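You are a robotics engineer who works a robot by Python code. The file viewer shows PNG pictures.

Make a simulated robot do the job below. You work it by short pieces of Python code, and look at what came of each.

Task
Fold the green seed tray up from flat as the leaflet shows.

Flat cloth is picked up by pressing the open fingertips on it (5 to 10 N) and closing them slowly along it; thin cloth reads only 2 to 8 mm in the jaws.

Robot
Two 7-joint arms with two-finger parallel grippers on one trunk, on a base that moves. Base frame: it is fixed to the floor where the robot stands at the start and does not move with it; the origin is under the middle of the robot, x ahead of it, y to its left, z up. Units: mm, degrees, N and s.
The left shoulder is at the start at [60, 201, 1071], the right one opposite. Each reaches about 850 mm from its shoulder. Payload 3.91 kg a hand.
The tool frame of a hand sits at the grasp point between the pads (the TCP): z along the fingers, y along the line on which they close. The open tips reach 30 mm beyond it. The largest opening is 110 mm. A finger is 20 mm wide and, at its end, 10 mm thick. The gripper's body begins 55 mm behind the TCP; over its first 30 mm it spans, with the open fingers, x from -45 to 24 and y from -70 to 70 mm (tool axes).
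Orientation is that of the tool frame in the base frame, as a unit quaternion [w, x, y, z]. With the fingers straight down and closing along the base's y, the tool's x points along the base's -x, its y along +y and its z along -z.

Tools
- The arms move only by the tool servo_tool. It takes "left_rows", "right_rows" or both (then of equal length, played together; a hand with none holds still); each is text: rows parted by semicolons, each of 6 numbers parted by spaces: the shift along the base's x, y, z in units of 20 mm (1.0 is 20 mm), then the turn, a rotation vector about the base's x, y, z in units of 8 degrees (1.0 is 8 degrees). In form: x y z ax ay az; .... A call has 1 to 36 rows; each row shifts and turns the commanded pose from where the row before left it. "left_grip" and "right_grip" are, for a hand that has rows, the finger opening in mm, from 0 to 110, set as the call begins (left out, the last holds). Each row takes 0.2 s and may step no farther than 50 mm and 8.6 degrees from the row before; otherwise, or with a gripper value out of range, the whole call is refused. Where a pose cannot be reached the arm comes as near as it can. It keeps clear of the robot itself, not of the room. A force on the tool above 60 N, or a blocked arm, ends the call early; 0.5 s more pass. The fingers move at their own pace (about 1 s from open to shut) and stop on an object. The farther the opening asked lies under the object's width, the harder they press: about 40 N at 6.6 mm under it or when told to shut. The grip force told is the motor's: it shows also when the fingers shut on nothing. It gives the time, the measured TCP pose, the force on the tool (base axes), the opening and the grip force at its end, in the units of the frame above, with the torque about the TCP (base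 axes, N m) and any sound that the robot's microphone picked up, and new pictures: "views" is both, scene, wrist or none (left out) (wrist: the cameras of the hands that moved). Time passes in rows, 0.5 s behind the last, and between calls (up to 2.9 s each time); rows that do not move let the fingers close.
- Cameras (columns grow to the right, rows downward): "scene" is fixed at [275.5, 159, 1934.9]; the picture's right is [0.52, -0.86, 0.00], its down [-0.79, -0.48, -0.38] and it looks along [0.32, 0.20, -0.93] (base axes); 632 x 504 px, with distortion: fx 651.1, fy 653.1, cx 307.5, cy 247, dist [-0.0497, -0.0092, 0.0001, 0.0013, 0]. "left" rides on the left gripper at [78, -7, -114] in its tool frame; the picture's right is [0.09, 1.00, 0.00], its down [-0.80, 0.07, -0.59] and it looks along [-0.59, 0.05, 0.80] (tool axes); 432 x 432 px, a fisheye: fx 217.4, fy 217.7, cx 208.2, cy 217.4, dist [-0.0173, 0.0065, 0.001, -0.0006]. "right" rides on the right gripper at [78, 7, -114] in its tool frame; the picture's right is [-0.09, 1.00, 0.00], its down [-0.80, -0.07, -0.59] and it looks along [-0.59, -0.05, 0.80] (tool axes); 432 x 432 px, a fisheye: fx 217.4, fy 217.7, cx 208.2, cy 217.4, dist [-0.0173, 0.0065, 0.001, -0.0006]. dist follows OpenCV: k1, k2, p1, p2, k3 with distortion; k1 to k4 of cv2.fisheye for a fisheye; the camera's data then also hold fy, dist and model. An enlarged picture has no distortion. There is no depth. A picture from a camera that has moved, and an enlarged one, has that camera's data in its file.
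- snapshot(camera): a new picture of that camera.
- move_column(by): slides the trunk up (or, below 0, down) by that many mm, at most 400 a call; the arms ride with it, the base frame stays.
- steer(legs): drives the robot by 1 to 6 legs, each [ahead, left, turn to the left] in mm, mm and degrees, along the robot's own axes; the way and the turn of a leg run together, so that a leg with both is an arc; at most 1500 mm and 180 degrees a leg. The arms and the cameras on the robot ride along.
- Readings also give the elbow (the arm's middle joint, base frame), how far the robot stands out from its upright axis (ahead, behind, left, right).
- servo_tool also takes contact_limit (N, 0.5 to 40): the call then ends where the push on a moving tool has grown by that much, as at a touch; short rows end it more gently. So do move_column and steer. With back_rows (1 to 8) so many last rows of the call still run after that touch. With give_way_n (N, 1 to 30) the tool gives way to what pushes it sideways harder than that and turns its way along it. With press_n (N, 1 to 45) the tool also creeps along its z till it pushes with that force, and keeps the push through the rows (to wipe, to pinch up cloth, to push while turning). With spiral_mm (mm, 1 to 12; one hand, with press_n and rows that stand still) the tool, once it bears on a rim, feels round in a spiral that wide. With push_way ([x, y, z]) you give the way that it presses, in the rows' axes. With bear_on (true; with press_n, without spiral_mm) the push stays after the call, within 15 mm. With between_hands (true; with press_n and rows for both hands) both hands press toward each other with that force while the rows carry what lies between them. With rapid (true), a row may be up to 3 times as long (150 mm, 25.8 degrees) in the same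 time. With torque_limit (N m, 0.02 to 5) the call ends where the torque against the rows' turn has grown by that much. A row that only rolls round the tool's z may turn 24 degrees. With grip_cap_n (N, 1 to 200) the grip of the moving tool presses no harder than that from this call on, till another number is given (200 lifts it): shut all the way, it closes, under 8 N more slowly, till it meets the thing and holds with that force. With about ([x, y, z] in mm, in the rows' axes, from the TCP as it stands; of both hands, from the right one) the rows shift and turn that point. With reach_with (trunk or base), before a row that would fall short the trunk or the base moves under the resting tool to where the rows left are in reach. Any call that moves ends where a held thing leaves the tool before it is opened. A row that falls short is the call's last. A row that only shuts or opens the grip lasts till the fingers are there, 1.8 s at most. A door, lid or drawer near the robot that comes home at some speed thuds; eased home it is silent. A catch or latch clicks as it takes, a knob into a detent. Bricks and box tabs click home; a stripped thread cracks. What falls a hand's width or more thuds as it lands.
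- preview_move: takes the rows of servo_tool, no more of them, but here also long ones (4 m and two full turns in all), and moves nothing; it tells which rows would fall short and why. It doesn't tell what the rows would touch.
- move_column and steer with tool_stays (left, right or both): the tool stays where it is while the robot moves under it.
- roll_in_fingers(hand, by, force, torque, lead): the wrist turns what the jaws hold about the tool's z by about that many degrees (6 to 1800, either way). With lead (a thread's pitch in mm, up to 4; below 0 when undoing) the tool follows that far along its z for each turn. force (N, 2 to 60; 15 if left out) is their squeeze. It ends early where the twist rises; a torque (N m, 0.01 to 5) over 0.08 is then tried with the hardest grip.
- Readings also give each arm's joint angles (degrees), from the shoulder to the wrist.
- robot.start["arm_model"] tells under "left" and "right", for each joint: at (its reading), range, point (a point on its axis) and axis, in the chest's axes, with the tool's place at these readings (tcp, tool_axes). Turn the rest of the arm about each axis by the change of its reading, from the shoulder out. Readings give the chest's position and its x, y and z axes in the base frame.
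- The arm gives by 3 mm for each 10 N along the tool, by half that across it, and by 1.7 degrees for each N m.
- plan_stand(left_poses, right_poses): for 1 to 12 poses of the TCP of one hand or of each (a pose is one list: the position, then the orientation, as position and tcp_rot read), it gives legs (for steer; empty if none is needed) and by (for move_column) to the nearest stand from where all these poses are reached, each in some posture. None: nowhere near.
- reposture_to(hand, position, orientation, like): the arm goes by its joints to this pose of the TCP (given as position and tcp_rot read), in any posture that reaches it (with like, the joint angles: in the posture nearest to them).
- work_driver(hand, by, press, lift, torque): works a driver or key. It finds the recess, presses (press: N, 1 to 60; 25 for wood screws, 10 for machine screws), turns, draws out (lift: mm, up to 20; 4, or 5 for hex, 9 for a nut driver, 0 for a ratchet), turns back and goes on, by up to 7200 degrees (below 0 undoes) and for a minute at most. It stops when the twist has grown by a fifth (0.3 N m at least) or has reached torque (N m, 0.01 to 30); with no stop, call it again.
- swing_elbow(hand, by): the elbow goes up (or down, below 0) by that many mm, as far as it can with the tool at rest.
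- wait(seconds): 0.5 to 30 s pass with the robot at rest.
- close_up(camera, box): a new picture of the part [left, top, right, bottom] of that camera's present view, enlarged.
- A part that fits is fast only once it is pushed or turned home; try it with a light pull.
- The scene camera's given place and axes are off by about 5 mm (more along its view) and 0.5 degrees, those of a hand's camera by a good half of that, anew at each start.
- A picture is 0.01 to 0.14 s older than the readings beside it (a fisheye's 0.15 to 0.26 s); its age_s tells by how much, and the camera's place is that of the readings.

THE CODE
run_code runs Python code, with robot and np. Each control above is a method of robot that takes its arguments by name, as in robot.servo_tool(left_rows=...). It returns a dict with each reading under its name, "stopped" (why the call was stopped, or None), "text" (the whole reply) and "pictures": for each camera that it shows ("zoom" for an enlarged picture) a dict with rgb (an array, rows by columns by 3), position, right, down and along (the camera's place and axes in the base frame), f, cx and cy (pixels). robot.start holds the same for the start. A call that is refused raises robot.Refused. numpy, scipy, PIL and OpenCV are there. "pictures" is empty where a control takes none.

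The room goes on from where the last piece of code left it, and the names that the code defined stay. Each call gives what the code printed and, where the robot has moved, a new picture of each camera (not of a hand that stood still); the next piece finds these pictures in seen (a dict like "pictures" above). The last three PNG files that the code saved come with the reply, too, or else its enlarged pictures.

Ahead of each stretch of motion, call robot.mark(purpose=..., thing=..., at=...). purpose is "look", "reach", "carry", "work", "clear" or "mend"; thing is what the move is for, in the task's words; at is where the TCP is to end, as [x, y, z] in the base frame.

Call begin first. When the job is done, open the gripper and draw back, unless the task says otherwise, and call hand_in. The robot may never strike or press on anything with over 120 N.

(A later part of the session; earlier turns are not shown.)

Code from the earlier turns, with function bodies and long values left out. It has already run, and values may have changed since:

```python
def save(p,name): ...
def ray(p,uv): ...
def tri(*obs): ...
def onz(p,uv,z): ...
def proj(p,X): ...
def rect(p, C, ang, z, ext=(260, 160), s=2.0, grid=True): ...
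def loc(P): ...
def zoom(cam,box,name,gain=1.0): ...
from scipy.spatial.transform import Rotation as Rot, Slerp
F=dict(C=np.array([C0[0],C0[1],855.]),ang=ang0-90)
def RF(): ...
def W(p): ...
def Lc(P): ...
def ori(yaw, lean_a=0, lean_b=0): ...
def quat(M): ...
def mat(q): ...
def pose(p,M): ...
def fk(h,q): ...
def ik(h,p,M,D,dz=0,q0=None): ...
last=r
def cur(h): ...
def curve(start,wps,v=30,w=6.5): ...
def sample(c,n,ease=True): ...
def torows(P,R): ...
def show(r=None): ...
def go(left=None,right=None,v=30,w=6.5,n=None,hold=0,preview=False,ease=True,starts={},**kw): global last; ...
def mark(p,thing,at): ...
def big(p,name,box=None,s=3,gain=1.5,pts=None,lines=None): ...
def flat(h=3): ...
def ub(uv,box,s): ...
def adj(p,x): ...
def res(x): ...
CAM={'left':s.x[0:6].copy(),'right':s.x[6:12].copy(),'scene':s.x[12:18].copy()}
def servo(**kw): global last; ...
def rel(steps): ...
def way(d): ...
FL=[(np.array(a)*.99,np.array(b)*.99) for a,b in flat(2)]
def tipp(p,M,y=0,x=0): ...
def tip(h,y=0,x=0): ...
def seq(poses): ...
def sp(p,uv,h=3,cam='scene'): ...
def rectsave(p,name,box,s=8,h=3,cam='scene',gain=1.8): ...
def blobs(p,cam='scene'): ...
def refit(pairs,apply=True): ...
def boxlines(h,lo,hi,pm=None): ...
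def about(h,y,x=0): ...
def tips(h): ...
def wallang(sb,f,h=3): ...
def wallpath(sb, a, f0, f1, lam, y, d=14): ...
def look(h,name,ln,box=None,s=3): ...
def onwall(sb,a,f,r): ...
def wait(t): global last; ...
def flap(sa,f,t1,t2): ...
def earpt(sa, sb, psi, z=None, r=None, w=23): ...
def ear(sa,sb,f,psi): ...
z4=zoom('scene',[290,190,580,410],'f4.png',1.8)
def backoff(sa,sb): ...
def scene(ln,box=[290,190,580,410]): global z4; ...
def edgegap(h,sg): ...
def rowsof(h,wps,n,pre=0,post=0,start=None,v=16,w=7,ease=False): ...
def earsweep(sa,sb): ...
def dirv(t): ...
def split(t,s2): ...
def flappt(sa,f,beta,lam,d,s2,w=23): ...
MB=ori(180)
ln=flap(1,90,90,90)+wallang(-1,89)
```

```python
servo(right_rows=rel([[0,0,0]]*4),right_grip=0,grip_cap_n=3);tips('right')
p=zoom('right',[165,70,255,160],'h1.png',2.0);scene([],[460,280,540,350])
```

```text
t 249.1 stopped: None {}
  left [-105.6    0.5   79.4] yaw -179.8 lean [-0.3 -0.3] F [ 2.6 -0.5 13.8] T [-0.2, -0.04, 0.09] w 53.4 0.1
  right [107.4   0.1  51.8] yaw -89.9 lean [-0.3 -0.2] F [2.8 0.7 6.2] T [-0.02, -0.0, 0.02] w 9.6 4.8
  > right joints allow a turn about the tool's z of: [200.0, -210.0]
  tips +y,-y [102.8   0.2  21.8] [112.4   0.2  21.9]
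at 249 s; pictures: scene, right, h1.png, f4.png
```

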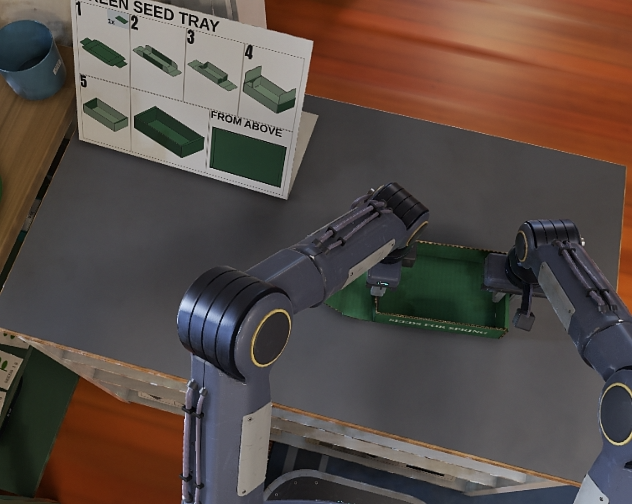

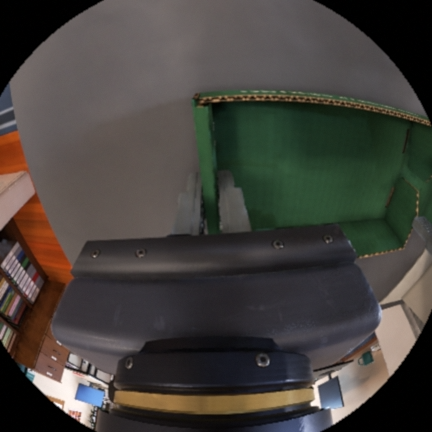

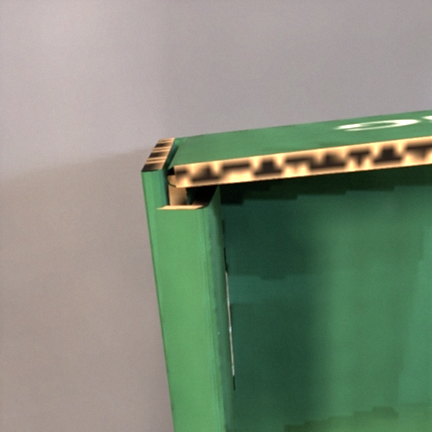

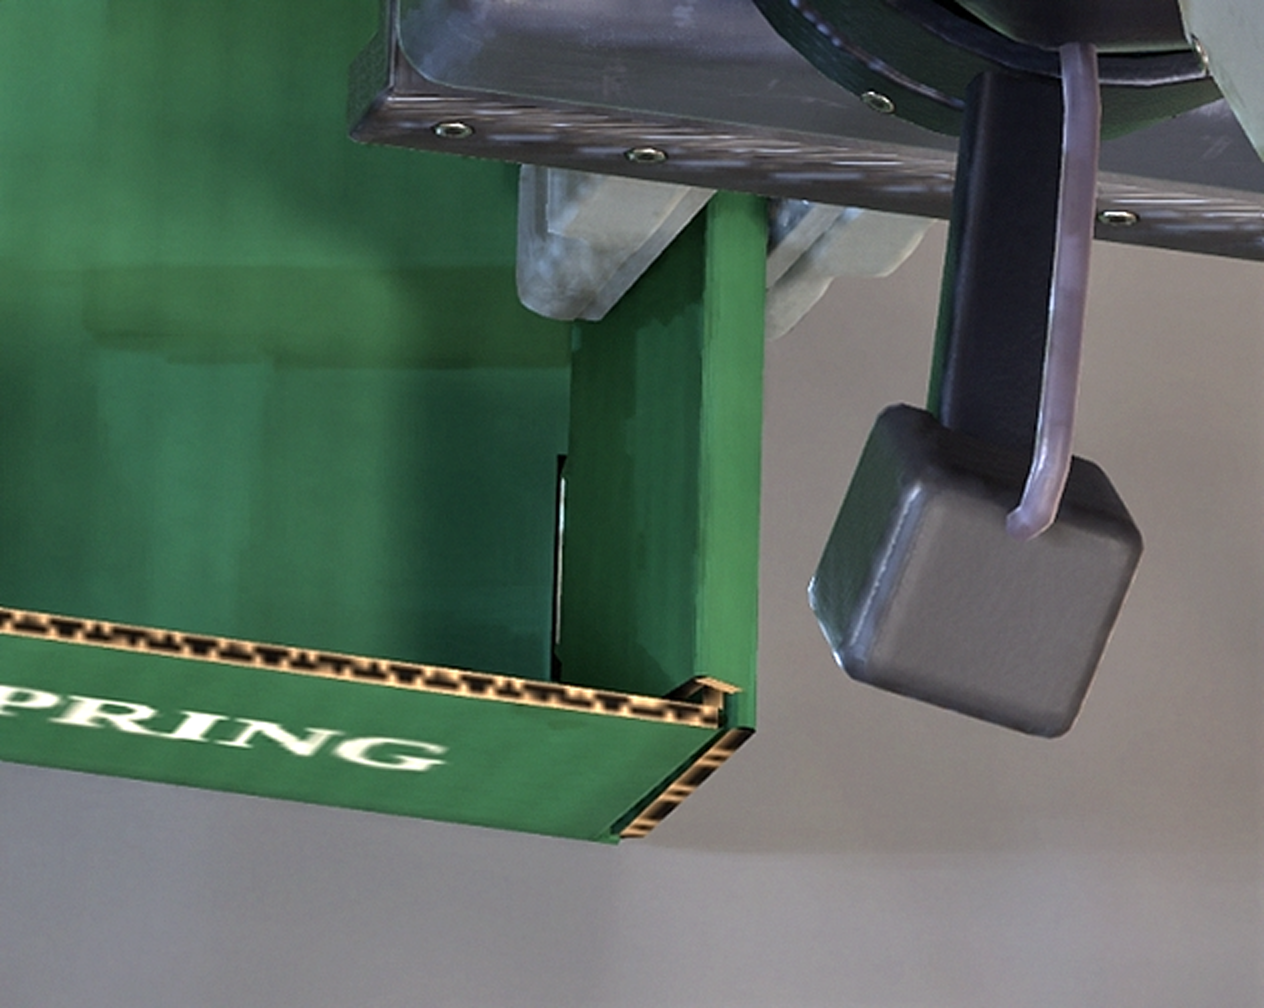

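```python
zA=z4
servo(right_rows=rel([[-0.2,0,-1.2]]*3+[[0,0,0]]),right_grip=0,grip_cap_n=1);tips('right')
p=zoom('right',[180,80,252,152],'h1.png',2.0);scene([],[475,295,525,345])
```

```text
t 250.1 stopped: None {}
  left [-105.6    0.5   79.4] yaw -179.8 lean [-0.3 -0.3] F [ 1.5  0.7 14.9] T [-0.21, -0.04, 0.06] w 53.4 0.0
  right [106.8  -0.2  46.2] yaw -89.9 lean [0.  0.1] F [2.6 0.5 4.2] T [0.02, -0.09, -0.02] w 10.1 4.3
  > right joints allow a turn about the tool's z of: [200.0, -210.0]
  tips +y,-y [101.8  -0.3  16.2] [111.9  -0.3  16.2]
at 250 s; pictures: scene, right, h1.png, f4.png
```

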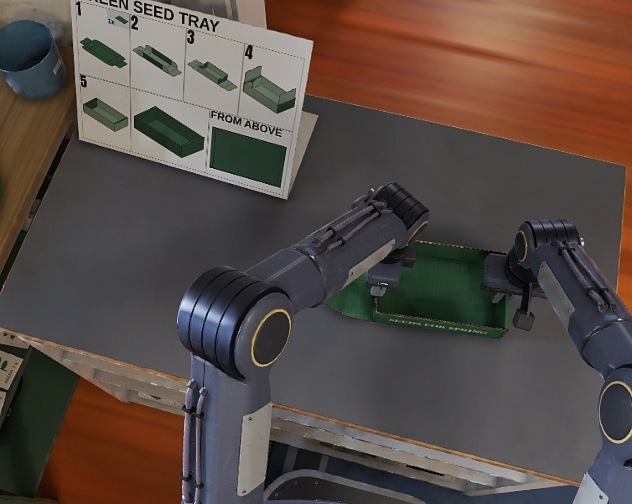

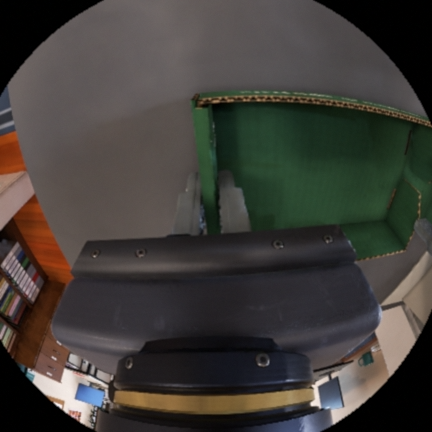

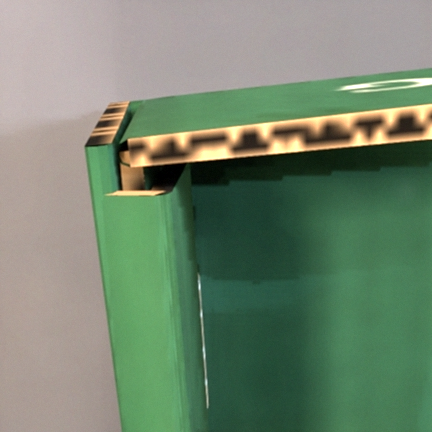

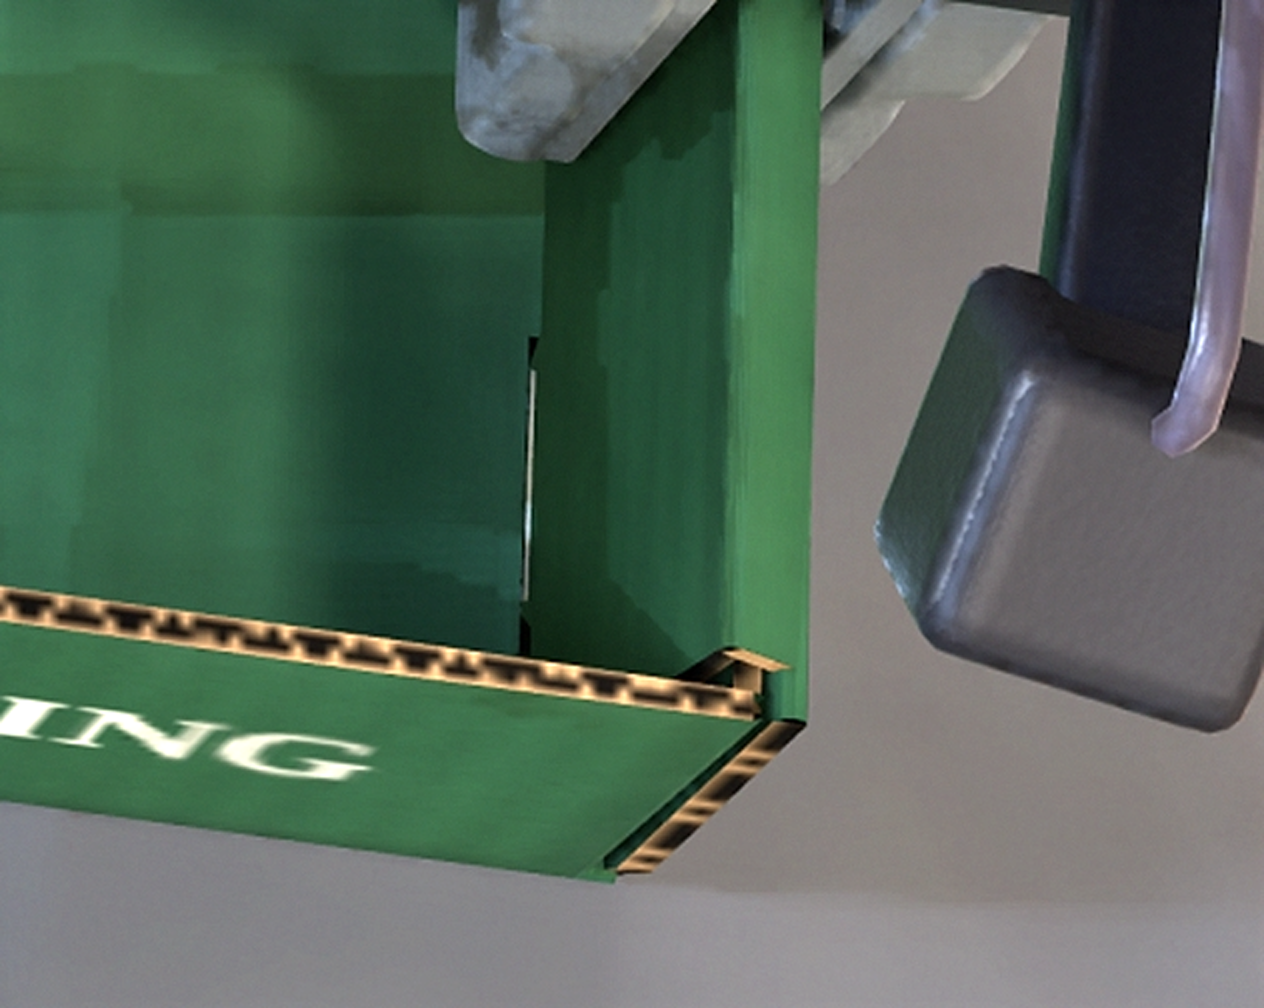

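```python
from scipy.spatial import cKDTree
def cloud(pm,w):
    p,M=pm;out=[]
    B=[((-25,-63,-108),(25,63,-55)),((-49,-23,-128),(-24,23,-70)),((62,-29,-145),(104,29,-98)),((24,-15,-150),(80,15,-120)),((-42,-42,-170),(42,42,-105)),((-52,-52,-245),(52,52,-165))]
    for s in (1,-1): B+=[((-10.5,s*w/2,0),(10.5,s*(w/2+10),30)),((-12,s*w/2,-55),(12,s*(w/2+16),0))]
    for lo,hi in B:
        g=np.stack(np.meshgrid(*[np.linspace(a,b,int(abs(b-a)/5)+2) for a,b in zip(lo,hi)]),-1).reshape(-1,3);out.append(g@M.T+p)
    return np.concatenate(out)
def gap(a,wa,b,wb):
    A=cloud(a,wa);d,i=cKDTree(cloud(b,wb)).query(A);return d.min(),A[d.argmin()]
pr_,Mr=cur('right');piv=np.array([pr_[0],0,38.])
for g in (15,20,25,30):
    Rg=Rot.from_rotvec(np.radians([g,0,0])).as_matrix();Rp=(piv+Rg@(pr_-piv),Rg@Mr)
    for lam in (15,25):
        Lp=tipp([103,35,60],ori(180,-lam),-26.7,10)
        print(g,lam,*gap(Lp,53.4,Rp,10))
print(robot.preview_move(right_rows=rel([[0,0,0,4,0,0]]*5),about=way(piv-pr_))['text'])
print(sp(z4,ub((728,647),[0,0],2),59.3),sp(z4,ub((529.5,338),[0,0],2),3))
```

```text
15 15 0.06402992172052147 [ 88.4  23.  125.1]
15 25 0.42113786078583937 [ 92.7   3.5 164.9]
20 15 0.5263970934525721 [ 92.9   8.4 145.3]
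20 25 0.7944121056637501 [ 88.6   3.5 173.7]
25 15 0.6974209165620444 [ 92.9  -1.3 145.3]
25 25 1.0419374735477702 [ 96.8  -1.3 156.2]
30 15 2.684120386399203 [ 84.1  -1.3 142.9]
30 25 3.391049023360991 [ 82.3  -1.3 144.1]
every row is in reach
[104.  -62.9  59.3] [102.  -20.5   3. ]
at 250 s; pictures: scene
```

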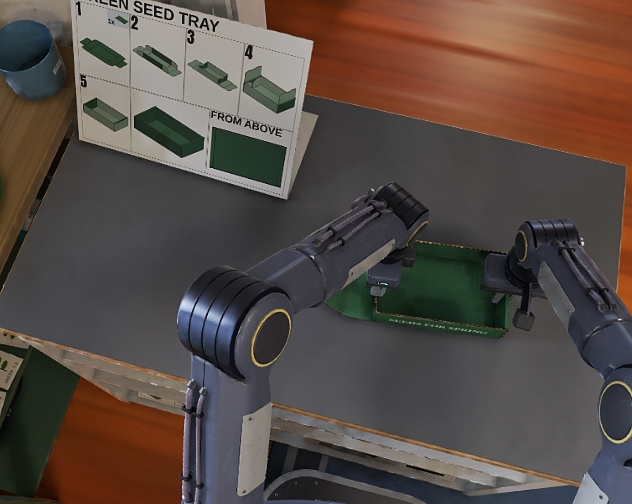

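```python
F['C']=W([2.6,0.5,0]);pr_,Mr=cur('right');piv=np.array([pr_[0],pr_[1],38.])
for g in (25,28,32):
    Rg=Rot.from_rotvec(np.radians([g,0,0])).as_matrix();Rp=(piv+Rg@(pr_-piv),Rg@Mr)
    for lam in (18,):
      for z in (60,70):
        Lp=tipp([101,48,z],ori(180,-lam),-26.7,10)
        print(g,lam,z,*gap(Lp,53.4,Rp,10))
MP=ori(180,-18)
wpL=[([-105,2,97],MB),tipp([20,42,72],ori(180,-12),-26.7,10),tipp([101,48,66],MP,-26.7,10),tipp([101,48,52],MP,-26.7,10)]
go(left=wpL,preview=True,v=20)
```

```text
25 18 60 7.0166594059860525 [ 77.8  11.7 141.8]
25 18 70 10.80023326711524 [ 77.8  11.7 151.8]
28 18 60 11.298655723298769 [ 82.1  11.7 143.2]
28 18 70 15.788294721494745 [ 77.8  11.7 151.8]
32 18 60 16.865922184217744 [ 77.8  11.7 141.8]
32 18 70 22.102820399403328 [ 77.8  11.7 151.8]
14 left hand would fall short: row 11, 12, 13 (row 11: the arm would meet the other arm; short by 7.0 mm and 0.0 degrees; the last pose is in reach with the trunk moved by 50.0 mm; with reach_with the robot looks for a place from which the rows are in reach)
at 250 s; pictures: scene
```

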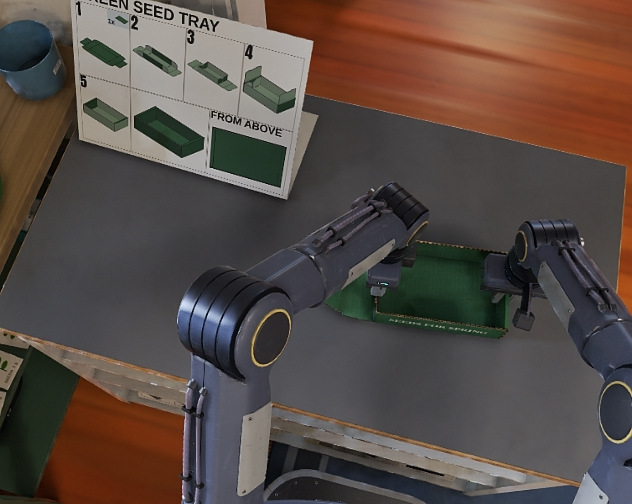

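```python
for g in (26,30,34):
    wR=[]
    for gg in np.linspace(0,g,8)[1:]:
        Rg=Rot.from_rotvec(np.radians([gg,0,0])).as_matrix();wR.append((piv+Rg@(pr_-piv),Rg@Mr))
    print(g,robot.preview_move(right_rows=rowsof('right',wR,7,0,14),left_rows=rowsof('left',wpL,14,7,0))['text'])
```

```text
26 every row is in reach
30 every row is in reach
34 every row is in reach
at 250 s; pictures: scene
```

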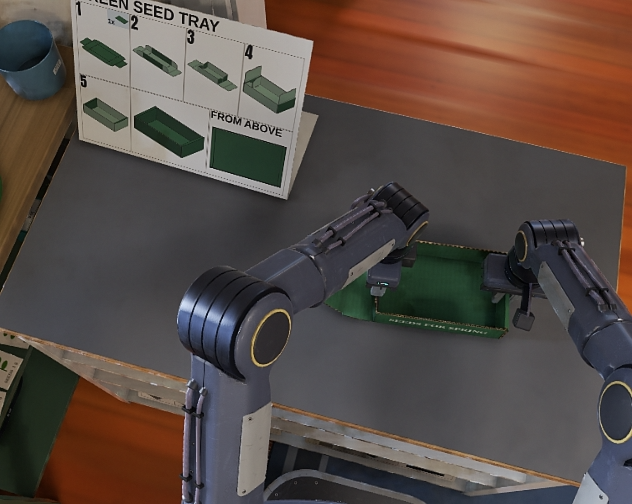

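```python
Rg=Rot.from_rotvec(np.radians([30,0,0])).as_matrix()
mark('work','right inner wall (hold it out, leaving its top free)',piv+Rg@(pr_-piv))
servo(right_rows=rel([[0,0,0,3.75,0,0]]*8),about=way(piv-pr_));tips('right')
servo(right_rows=rel([[0,0,0]]*3),right_grip=0,grip_cap_n=28);tips('right');print(last['right_joint angles'])
ln=wallang(-1,89)+wallang(1,89)+flap(1,90,65,115)
look('right','h2.png',ln+FL);scene(ln+FL)
```

```text
t 252.3 stopped: None {}
  left [-108.7    0.2   80.7] yaw -179.8 lean [-0.3 -0.4] F [ 0.2  0.3 14. ] T [-0.17, 0.02, 0.05] w 53.9 0.0
  right [103.   -5.8  45. ] yaw -90.3 lean [  0.  -29.5] F [-1.4 -2.3  0.4] T [-0.06, 0.02, 0.06] w 10.2 3.8
  > right joints allow a turn about the tool's z of: [230.0, -250.0]
  tips +y,-y [97.9  8.9 18.9] [108.1   8.9  18.9]
t 253.1 stopped: None {}
  left [-108.5    0.2   80.7] yaw -179.9 lean [-0.2 -0.5] F [ 0.1  0.6 12.9] T [-0.16, -0.01, 0.0] w 53.4 0.1
  right [104.5  -5.2  42.4] yaw -89.6 lean [ -0.1 -29.6] F [-1.2 -2.2  0.1] T [-0.1, -0.06, 0.44] w 8.8 23.0
  > right joints allow a turn about the tool's z of: [230.0, -250.0]
  tips +y,-y [100.2   9.6  16.3] [109.    9.7  16.4]
[-28.5, 47.9, -25.4, 103.3, -22.5, 7.3, 24.9]
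at 253 s; pictures: scene, right, h2.png, f4.png
```

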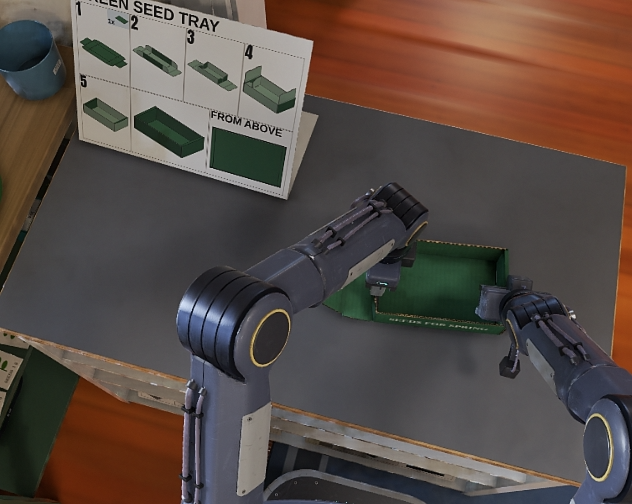

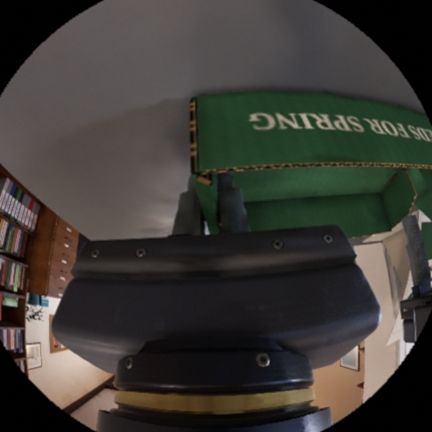

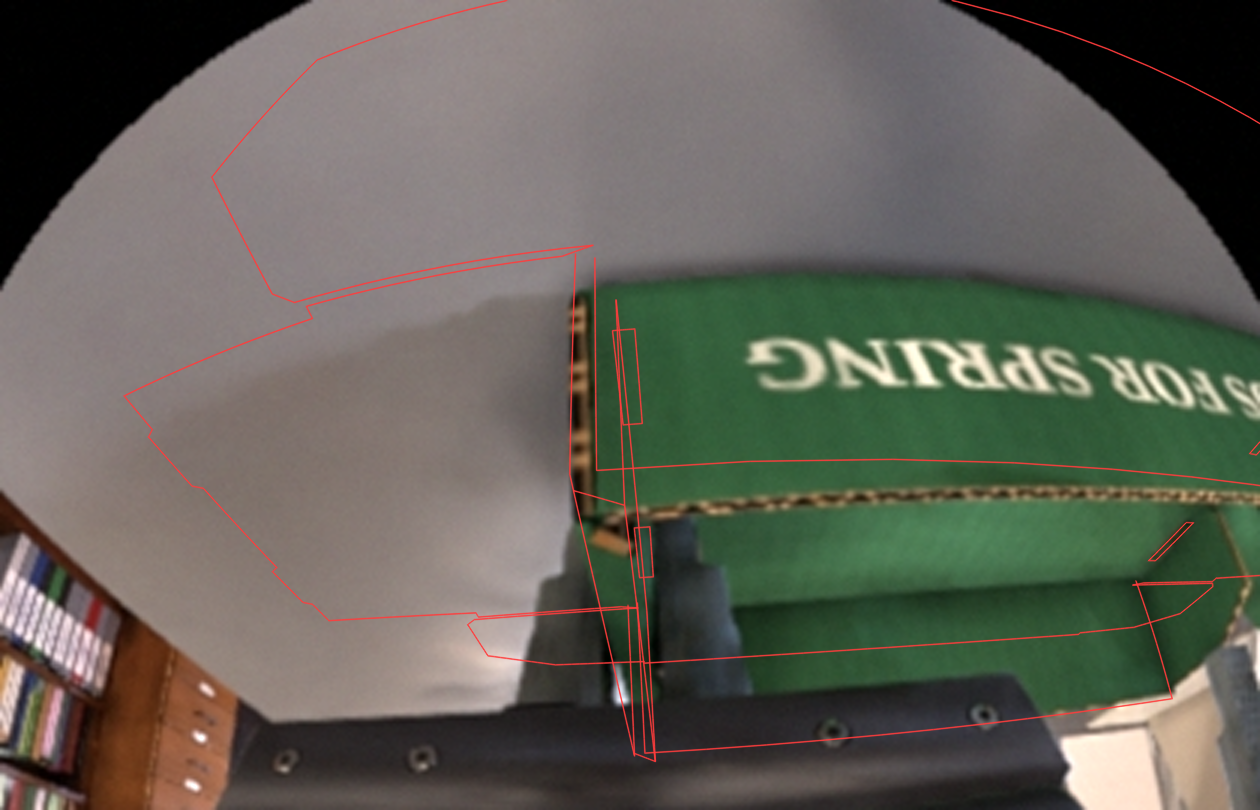

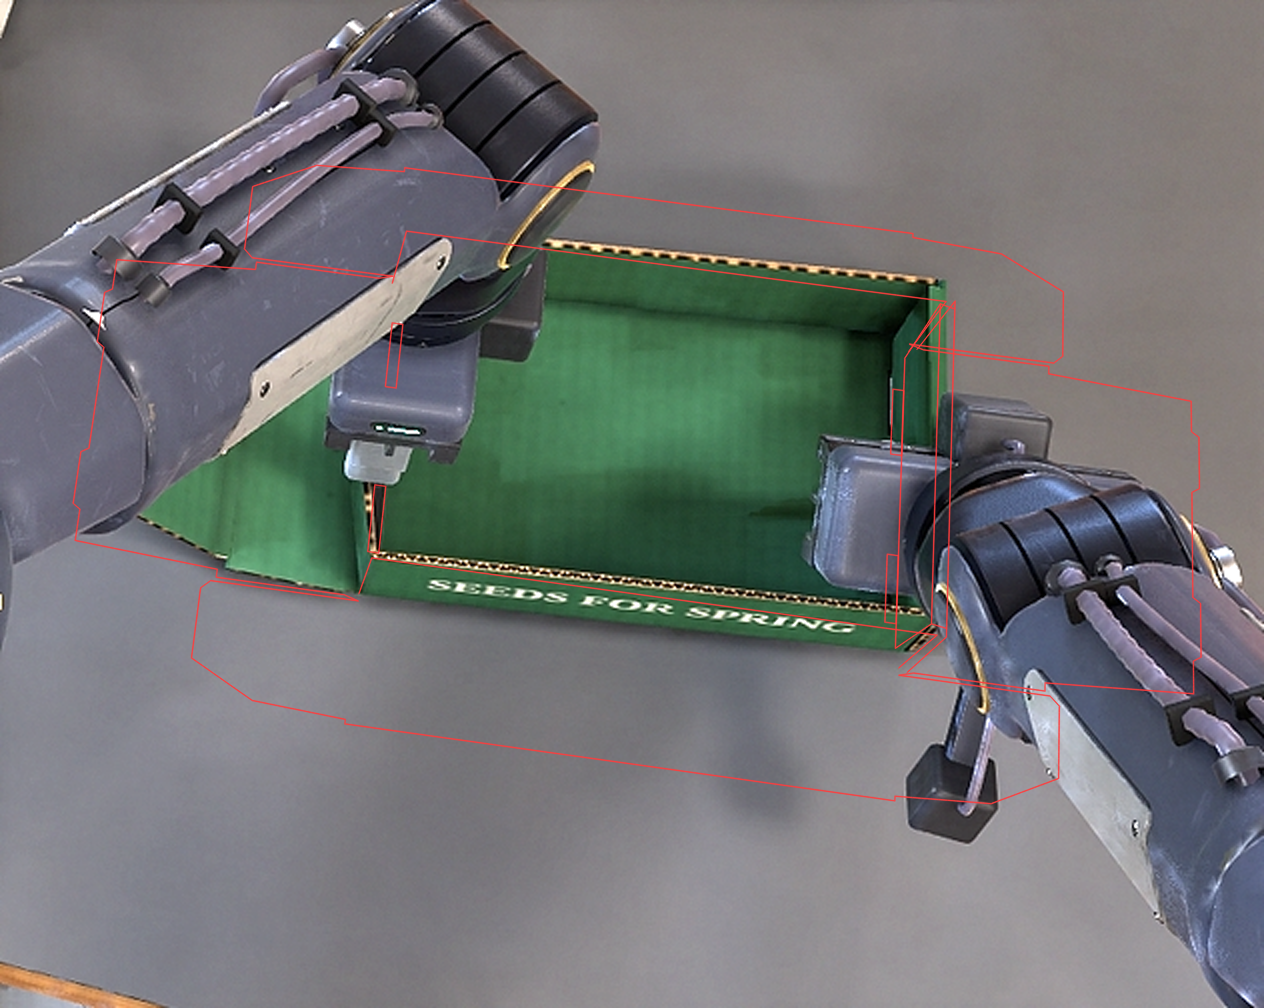

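```python
import inspect
LN=wallang(1,89)+wallang(-1,89)+flap(1,90,90,90)+flap(-1,28,0,30)
scene(LN)
pl=look('left','l.png',LN,box=[0,0,432,432],s=2)
pr=look('right','r.png',LN,box=[0,0,432,432],s=2)
show()
```

```text
t 253.1 stopped: None {}
  left [-108.5    0.2   80.7] yaw -179.9 lean [-0.2 -0.5] F [ 0.1  0.6 12.9] T [-0.16, -0.01, 0.0] w 53.4 0.1
  right [104.5  -5.2  42.4] yaw -89.6 lean [ -0.1 -29.6] F [-1.2 -2.2  0.1] T [-0.1, -0.06, 0.44] w 8.8 23.0
  > right joints allow a turn about the tool's z of: [230.0, -250.0]
at 253 s; pictures: f4.png, l.png, r.png
```

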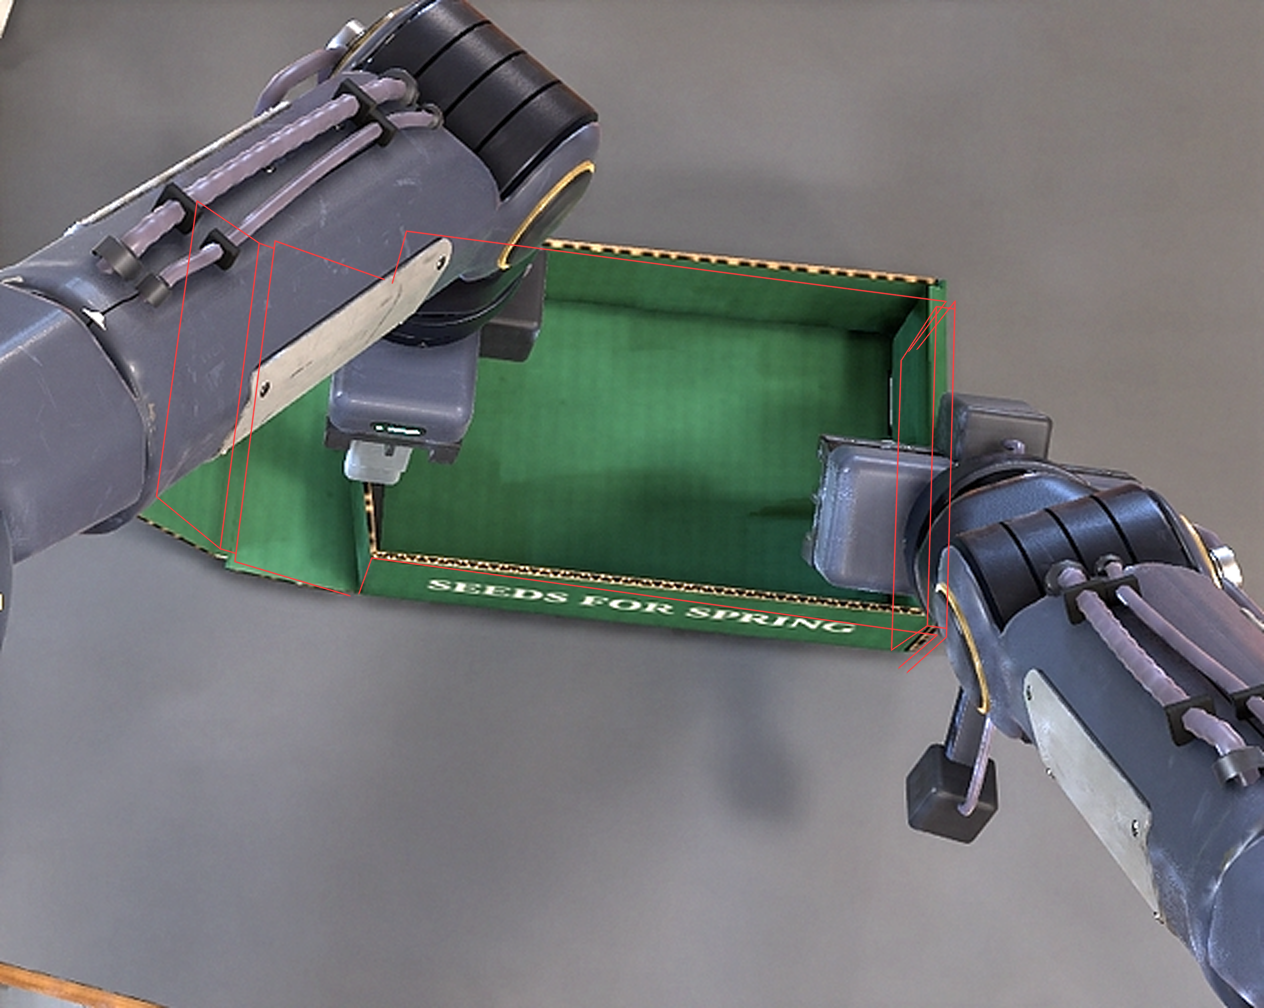

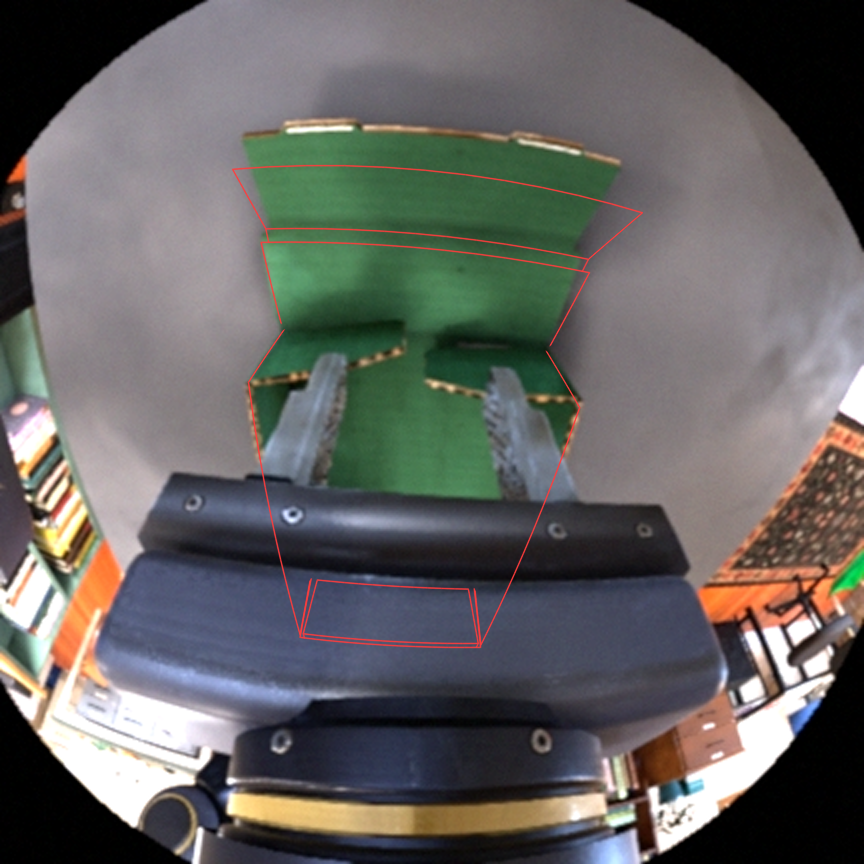

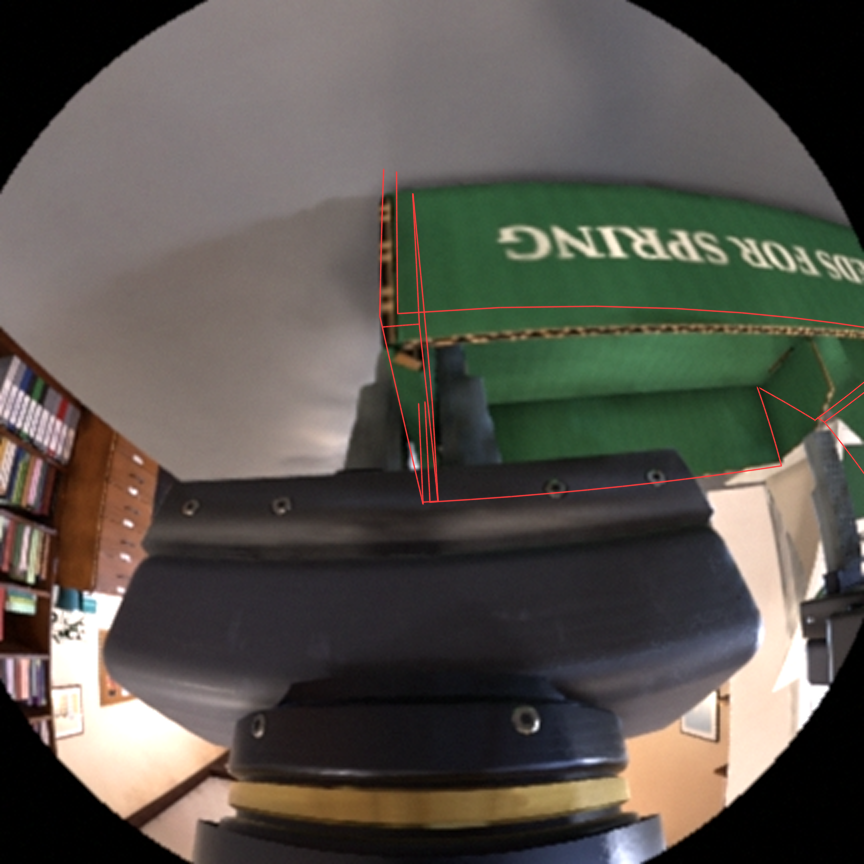

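```python
def P2(uv,h): return sp(z4,ub(uv,[0,0],2),h)
nl=P2((374,553),54);fr=P2((936,281),54);nb=P2((905,651),0);n2=P2((915,610),54);f2=P2((550,243),54);nbl=P2((359,595),0)
print(nl,fr,nb,n2,f2,nbl)
print('near ang',np.degrees(np.arctan2(*(n2-nl)[[1,0]])),'far',np.degrees(np.arctan2(*(fr-f2)[[1,0]])))
F_old={'C':F['C'].copy(),'ang':F['ang']}
refit([((-105.2,-67),nl[:2]),((105.2,67),fr[:2]),((106,-67.8),nb[:2]),((-106,-67.8),nbl[:2])],apply=False)
print(wpL)
print(last['text'])
```

```text
[-104.4  -65.3   54. ] [101.3  75.1  54. ] [108.  -58.8  -0. ] [ 97.  -58.8  54. ] [-48.9  69.9  54. ] [-104.8  -66.4   -0. ]
near ang 1.8456811748914206 far 1.9834714741140875
shift [-1.1  5. ] turn 1.99 res [-0.4  0.3 -0.4 -0.5  0.9  0.2 -0.1 -0. ]
[([-105, 2, 97], array([[-1.,  0.,  0.],
       [ 0.,  1.,  0.],
       [ 0.,  0., -1.]])), (array([ 23.5,  68.7, 103.4]), array([[-1. ,  0. ,  0.2],
       [ 0. ,  1. ,  0. ],
       [-0.2,  0. , -1. ]])), (array([101.2,  74.7,  97.6]), array([[-1. ,  0. ,  0.3],
       [ 0. ,  1. ,  0. ],
       [-0.3,  0. , -1. ]])), (array([101.2,  74.7,  83.6]), array([[-1. ,  0. ,  0.3],
       [ 0. ,  1. ,  0. ],
       [-0.3,  0. , -1. ]]))]
time: 253.1
left_position: [654.1, 245.8, 940.5]
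left_tcp_rot: [0.004, 0.553, 0.833, 0.003]
left_ft_force: [0.6, 0.1, 12.9]
left_mean force: [0.82, -0.42, 13.84]
left_ft_torque: [-0.07, 0.14, 0.0]
left_gripper_width: 53.4
left_gripper_force: 0.1
left_joint angles: [-11.5, 49.2, 4.6, 80.8, -26.7, 58.8, -53.2]
left_elbow: [413.8, 315.8, 1297.7]
right_position: [731.7, 47.3, 902.2]
right_tcp_rot: [0.251, -0.194, 0.947, 0.049]
right_ft_force: [-2.5, 0.3, 0.1]
right_mean force: [-0.37, 0.2, 0.47]
right_ft_torque: [-0.09, 0.07, 0.44]
right_gripper_width: 8.8
right_gripper_force: 23.0
right_joint angles: [-28.5, 47.9, -25.4, 103.3, -22.5, 7.3, 24.9]
right_elbow: [499.7, -73.9, 1320.9]
right joints allow a turn about the tool's z of: [230.0, -250.0]
trunk travel left (down, up): [-515.0, 75.0]
robot x, y, heading: [179.8, 13.0, 16.2]
stands out: [578.0, 291.0, 298.0, 296.0]
chest position: [162.8, 3.8, 1073.5]
chest axes: [[0.9587, 0.2838, 0.0183], [-0.2839, 0.9589, 0.0001], [-0.0175, -0.0053, 0.9998]]
at 253 s; pictures: none, as the robot has not moved
```

```python
refit([((-105.2,-67),nl[:2]+[.4,0]),((105.2,67),fr[:2]+[.4,0]),((106,-67.8),nb[:2]+[.4,0]),((-106,-67.8),nbl[:2]+[.4,0])])
show()
for bb in (36,40,44,48):
    for z in (70,59,54):
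        print(bb,z,gap(tipp([101.5,bb,z],MP,-26.7,5),53.4,cur('right'),9))
pL,ML=cur('left')
stL=(pL-[0,0,4.1],ML)
bb=42
wpL=[(pL+[3,2,17],ML),tipp([20,bb-6,74],ori(180,-11),-26.7,5),tipp([101.5,bb,67],MP,-26.7,5)]
go(left=wpL+[tipp([101.5,bb,52],MP,-26.7,5)],starts={'left':stL},preview=True)
LN=wallang(1,89)+wallang(-1,89)+flap(1,90,65,115)
p=zoom('right',[150,120,270,240],'r.png',1.5);big(adj(p,CAM['right']),'r.png',None,2,1.5,lines=LN)
p=zoom('scene',[470,240,530,300],'s.png',1.8);big(adj(p,CAM['scene']),'s.png',None,2,1.8,lines=[])
```

```text
shift [-0.7  5. ] turn 1.99 res [-0.4  0.3 -0.4 -0.5  0.9  0.2 -0.1 -0. ]
t 253.1 stopped: None {}
  left [-107.9   -1.1   80.7] yaw 178.1 lean [-0.2 -0.5] F [ 0.2  0.6 12.9] T [-0.16, -0.0, 0.0] w 53.4 0.1
  right [104.9 -13.9  42.4] yaw -91.5 lean [ -1.1 -29.6] F [-1.3 -2.1  0.1] T [-0.1, -0.05, 0.44] w 8.8 23.0
  > right joints allow a turn about the tool's z of: [230.0, -250.0]
36 70 (np.float64(16.65155143726554), array([ 77.8,  -0.3, 151.7]))
36 59 (np.float64(11.454299727457341), array([ 77.8,  -0.3, 140.7]))
36 54 (np.float64(9.137363336515822), array([ 82.2,  -0.3, 137.1]))
40 70 (np.float64(20.1886376002001), array([ 77.8,   3.7, 151.7]))
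40 59 (np.float64(14.977163410794617), array([ 77.8,   3.7, 140.7]))
40 54 (np.float64(12.56174894108207), array([ 82.2,   3.7, 137.1]))
44 70 (np.float64(23.49684578799771), array([ 77.8,   7.7, 151.7]))
44 59 (np.float64(18.183001719983366), array([ 77.8,   7.7, 140.7]))
44 54 (np.float64(15.814980366172845), array([ 77.8,   7.7, 135.7]))
48 70 (np.float64(26.993007165147016), array([ 77.8,  11.7, 151.7]))
48 59 (np.float64(21.654738032684463), array([ 77.8,  11.7, 140.7]))
48 54 (np.float64(19.217503964848706), array([ 77.8,  11.7, 135.7]))
10 every row is in reach
at 253 s; pictures: scene, r.png, s.png
```

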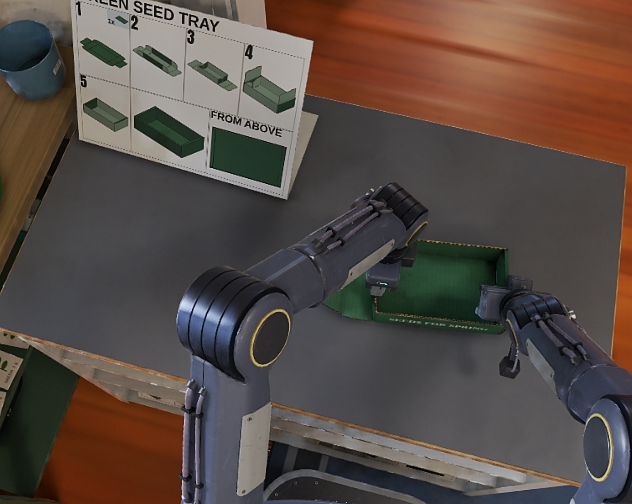

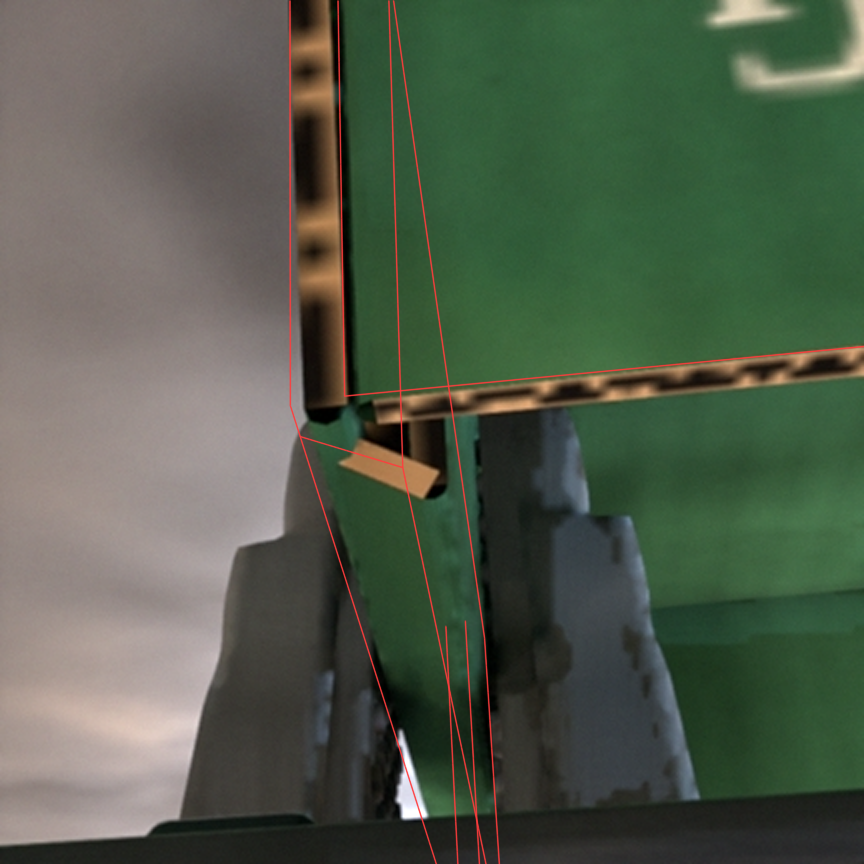

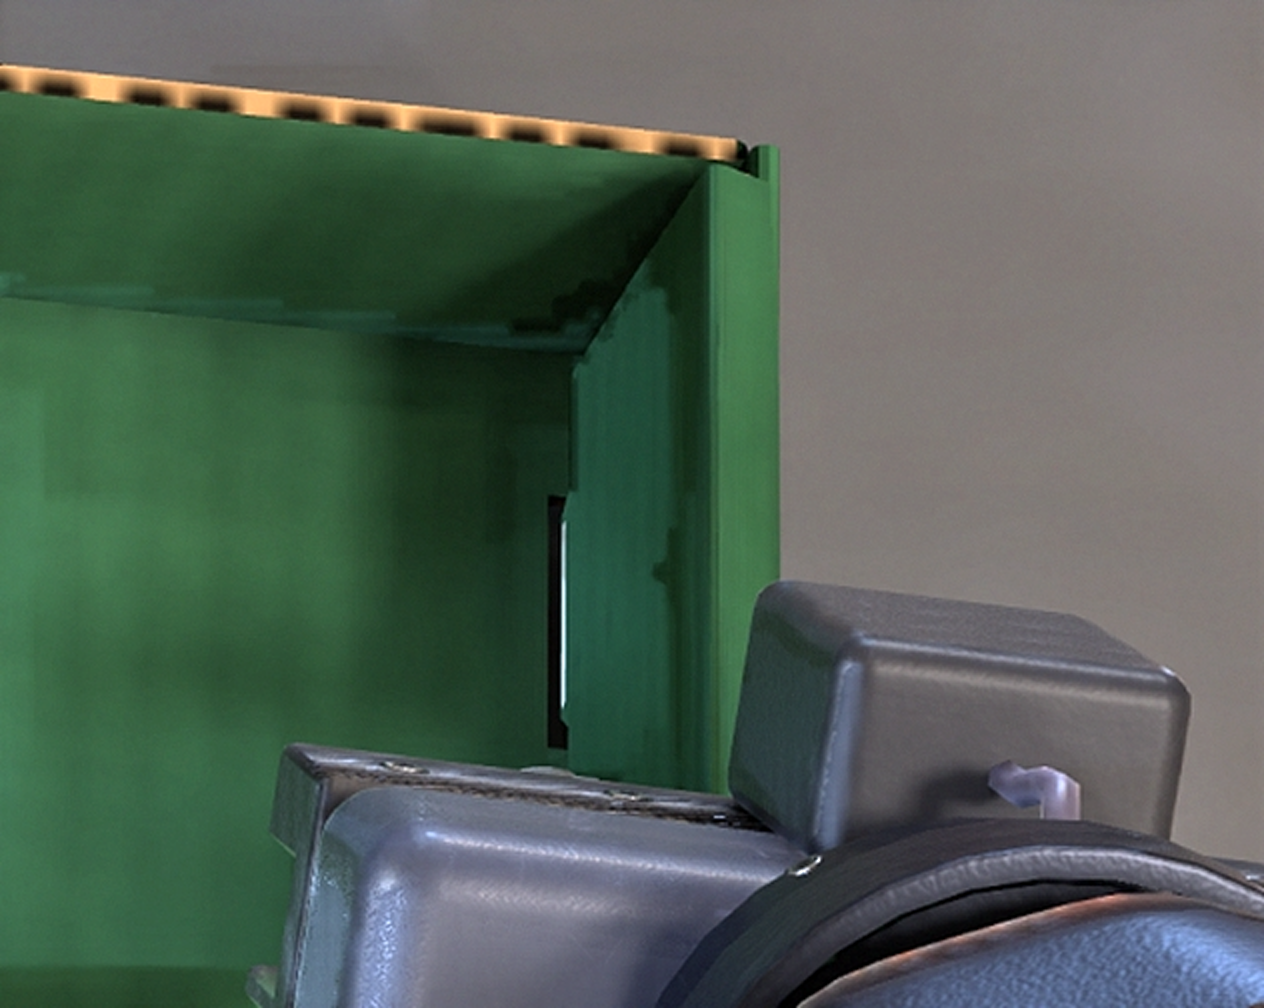

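```python
mark('reach','top of the right inner wall',wpL[-1][0])
go(left=wpL,starts={'left':stL},v=26)
scene(LN)
pl=look('left','l.png',LN,box=[60,60,380,300],s=3)
p=zoom('right',[150,120,270,240],'r.png',1.5);big(adj(p,CAM['right']),'r.png',None,2,1.5,lines=[])
```

```text
t 256.4 stopped: None {}
  left [96.5 68.3 94.4] yaw -179.9 lean [-17.6   0. ] F [-0.2 -0.6  0.5] T [-0.04, 0.03, -0.01] w 54.0 0.1
  right [105.1 -13.5  42.7] yaw -92.1 lean [ -1.4 -29.8] F [ 0.2 -0.2  0.1] T [-0.03, -0.09, -0.04] w 8.4 21.9
  > left joints allow a turn about the tool's z of: [130.0, -240.0]
at 256 s; pictures: scene, left, f4.png, l.png, r.png
```

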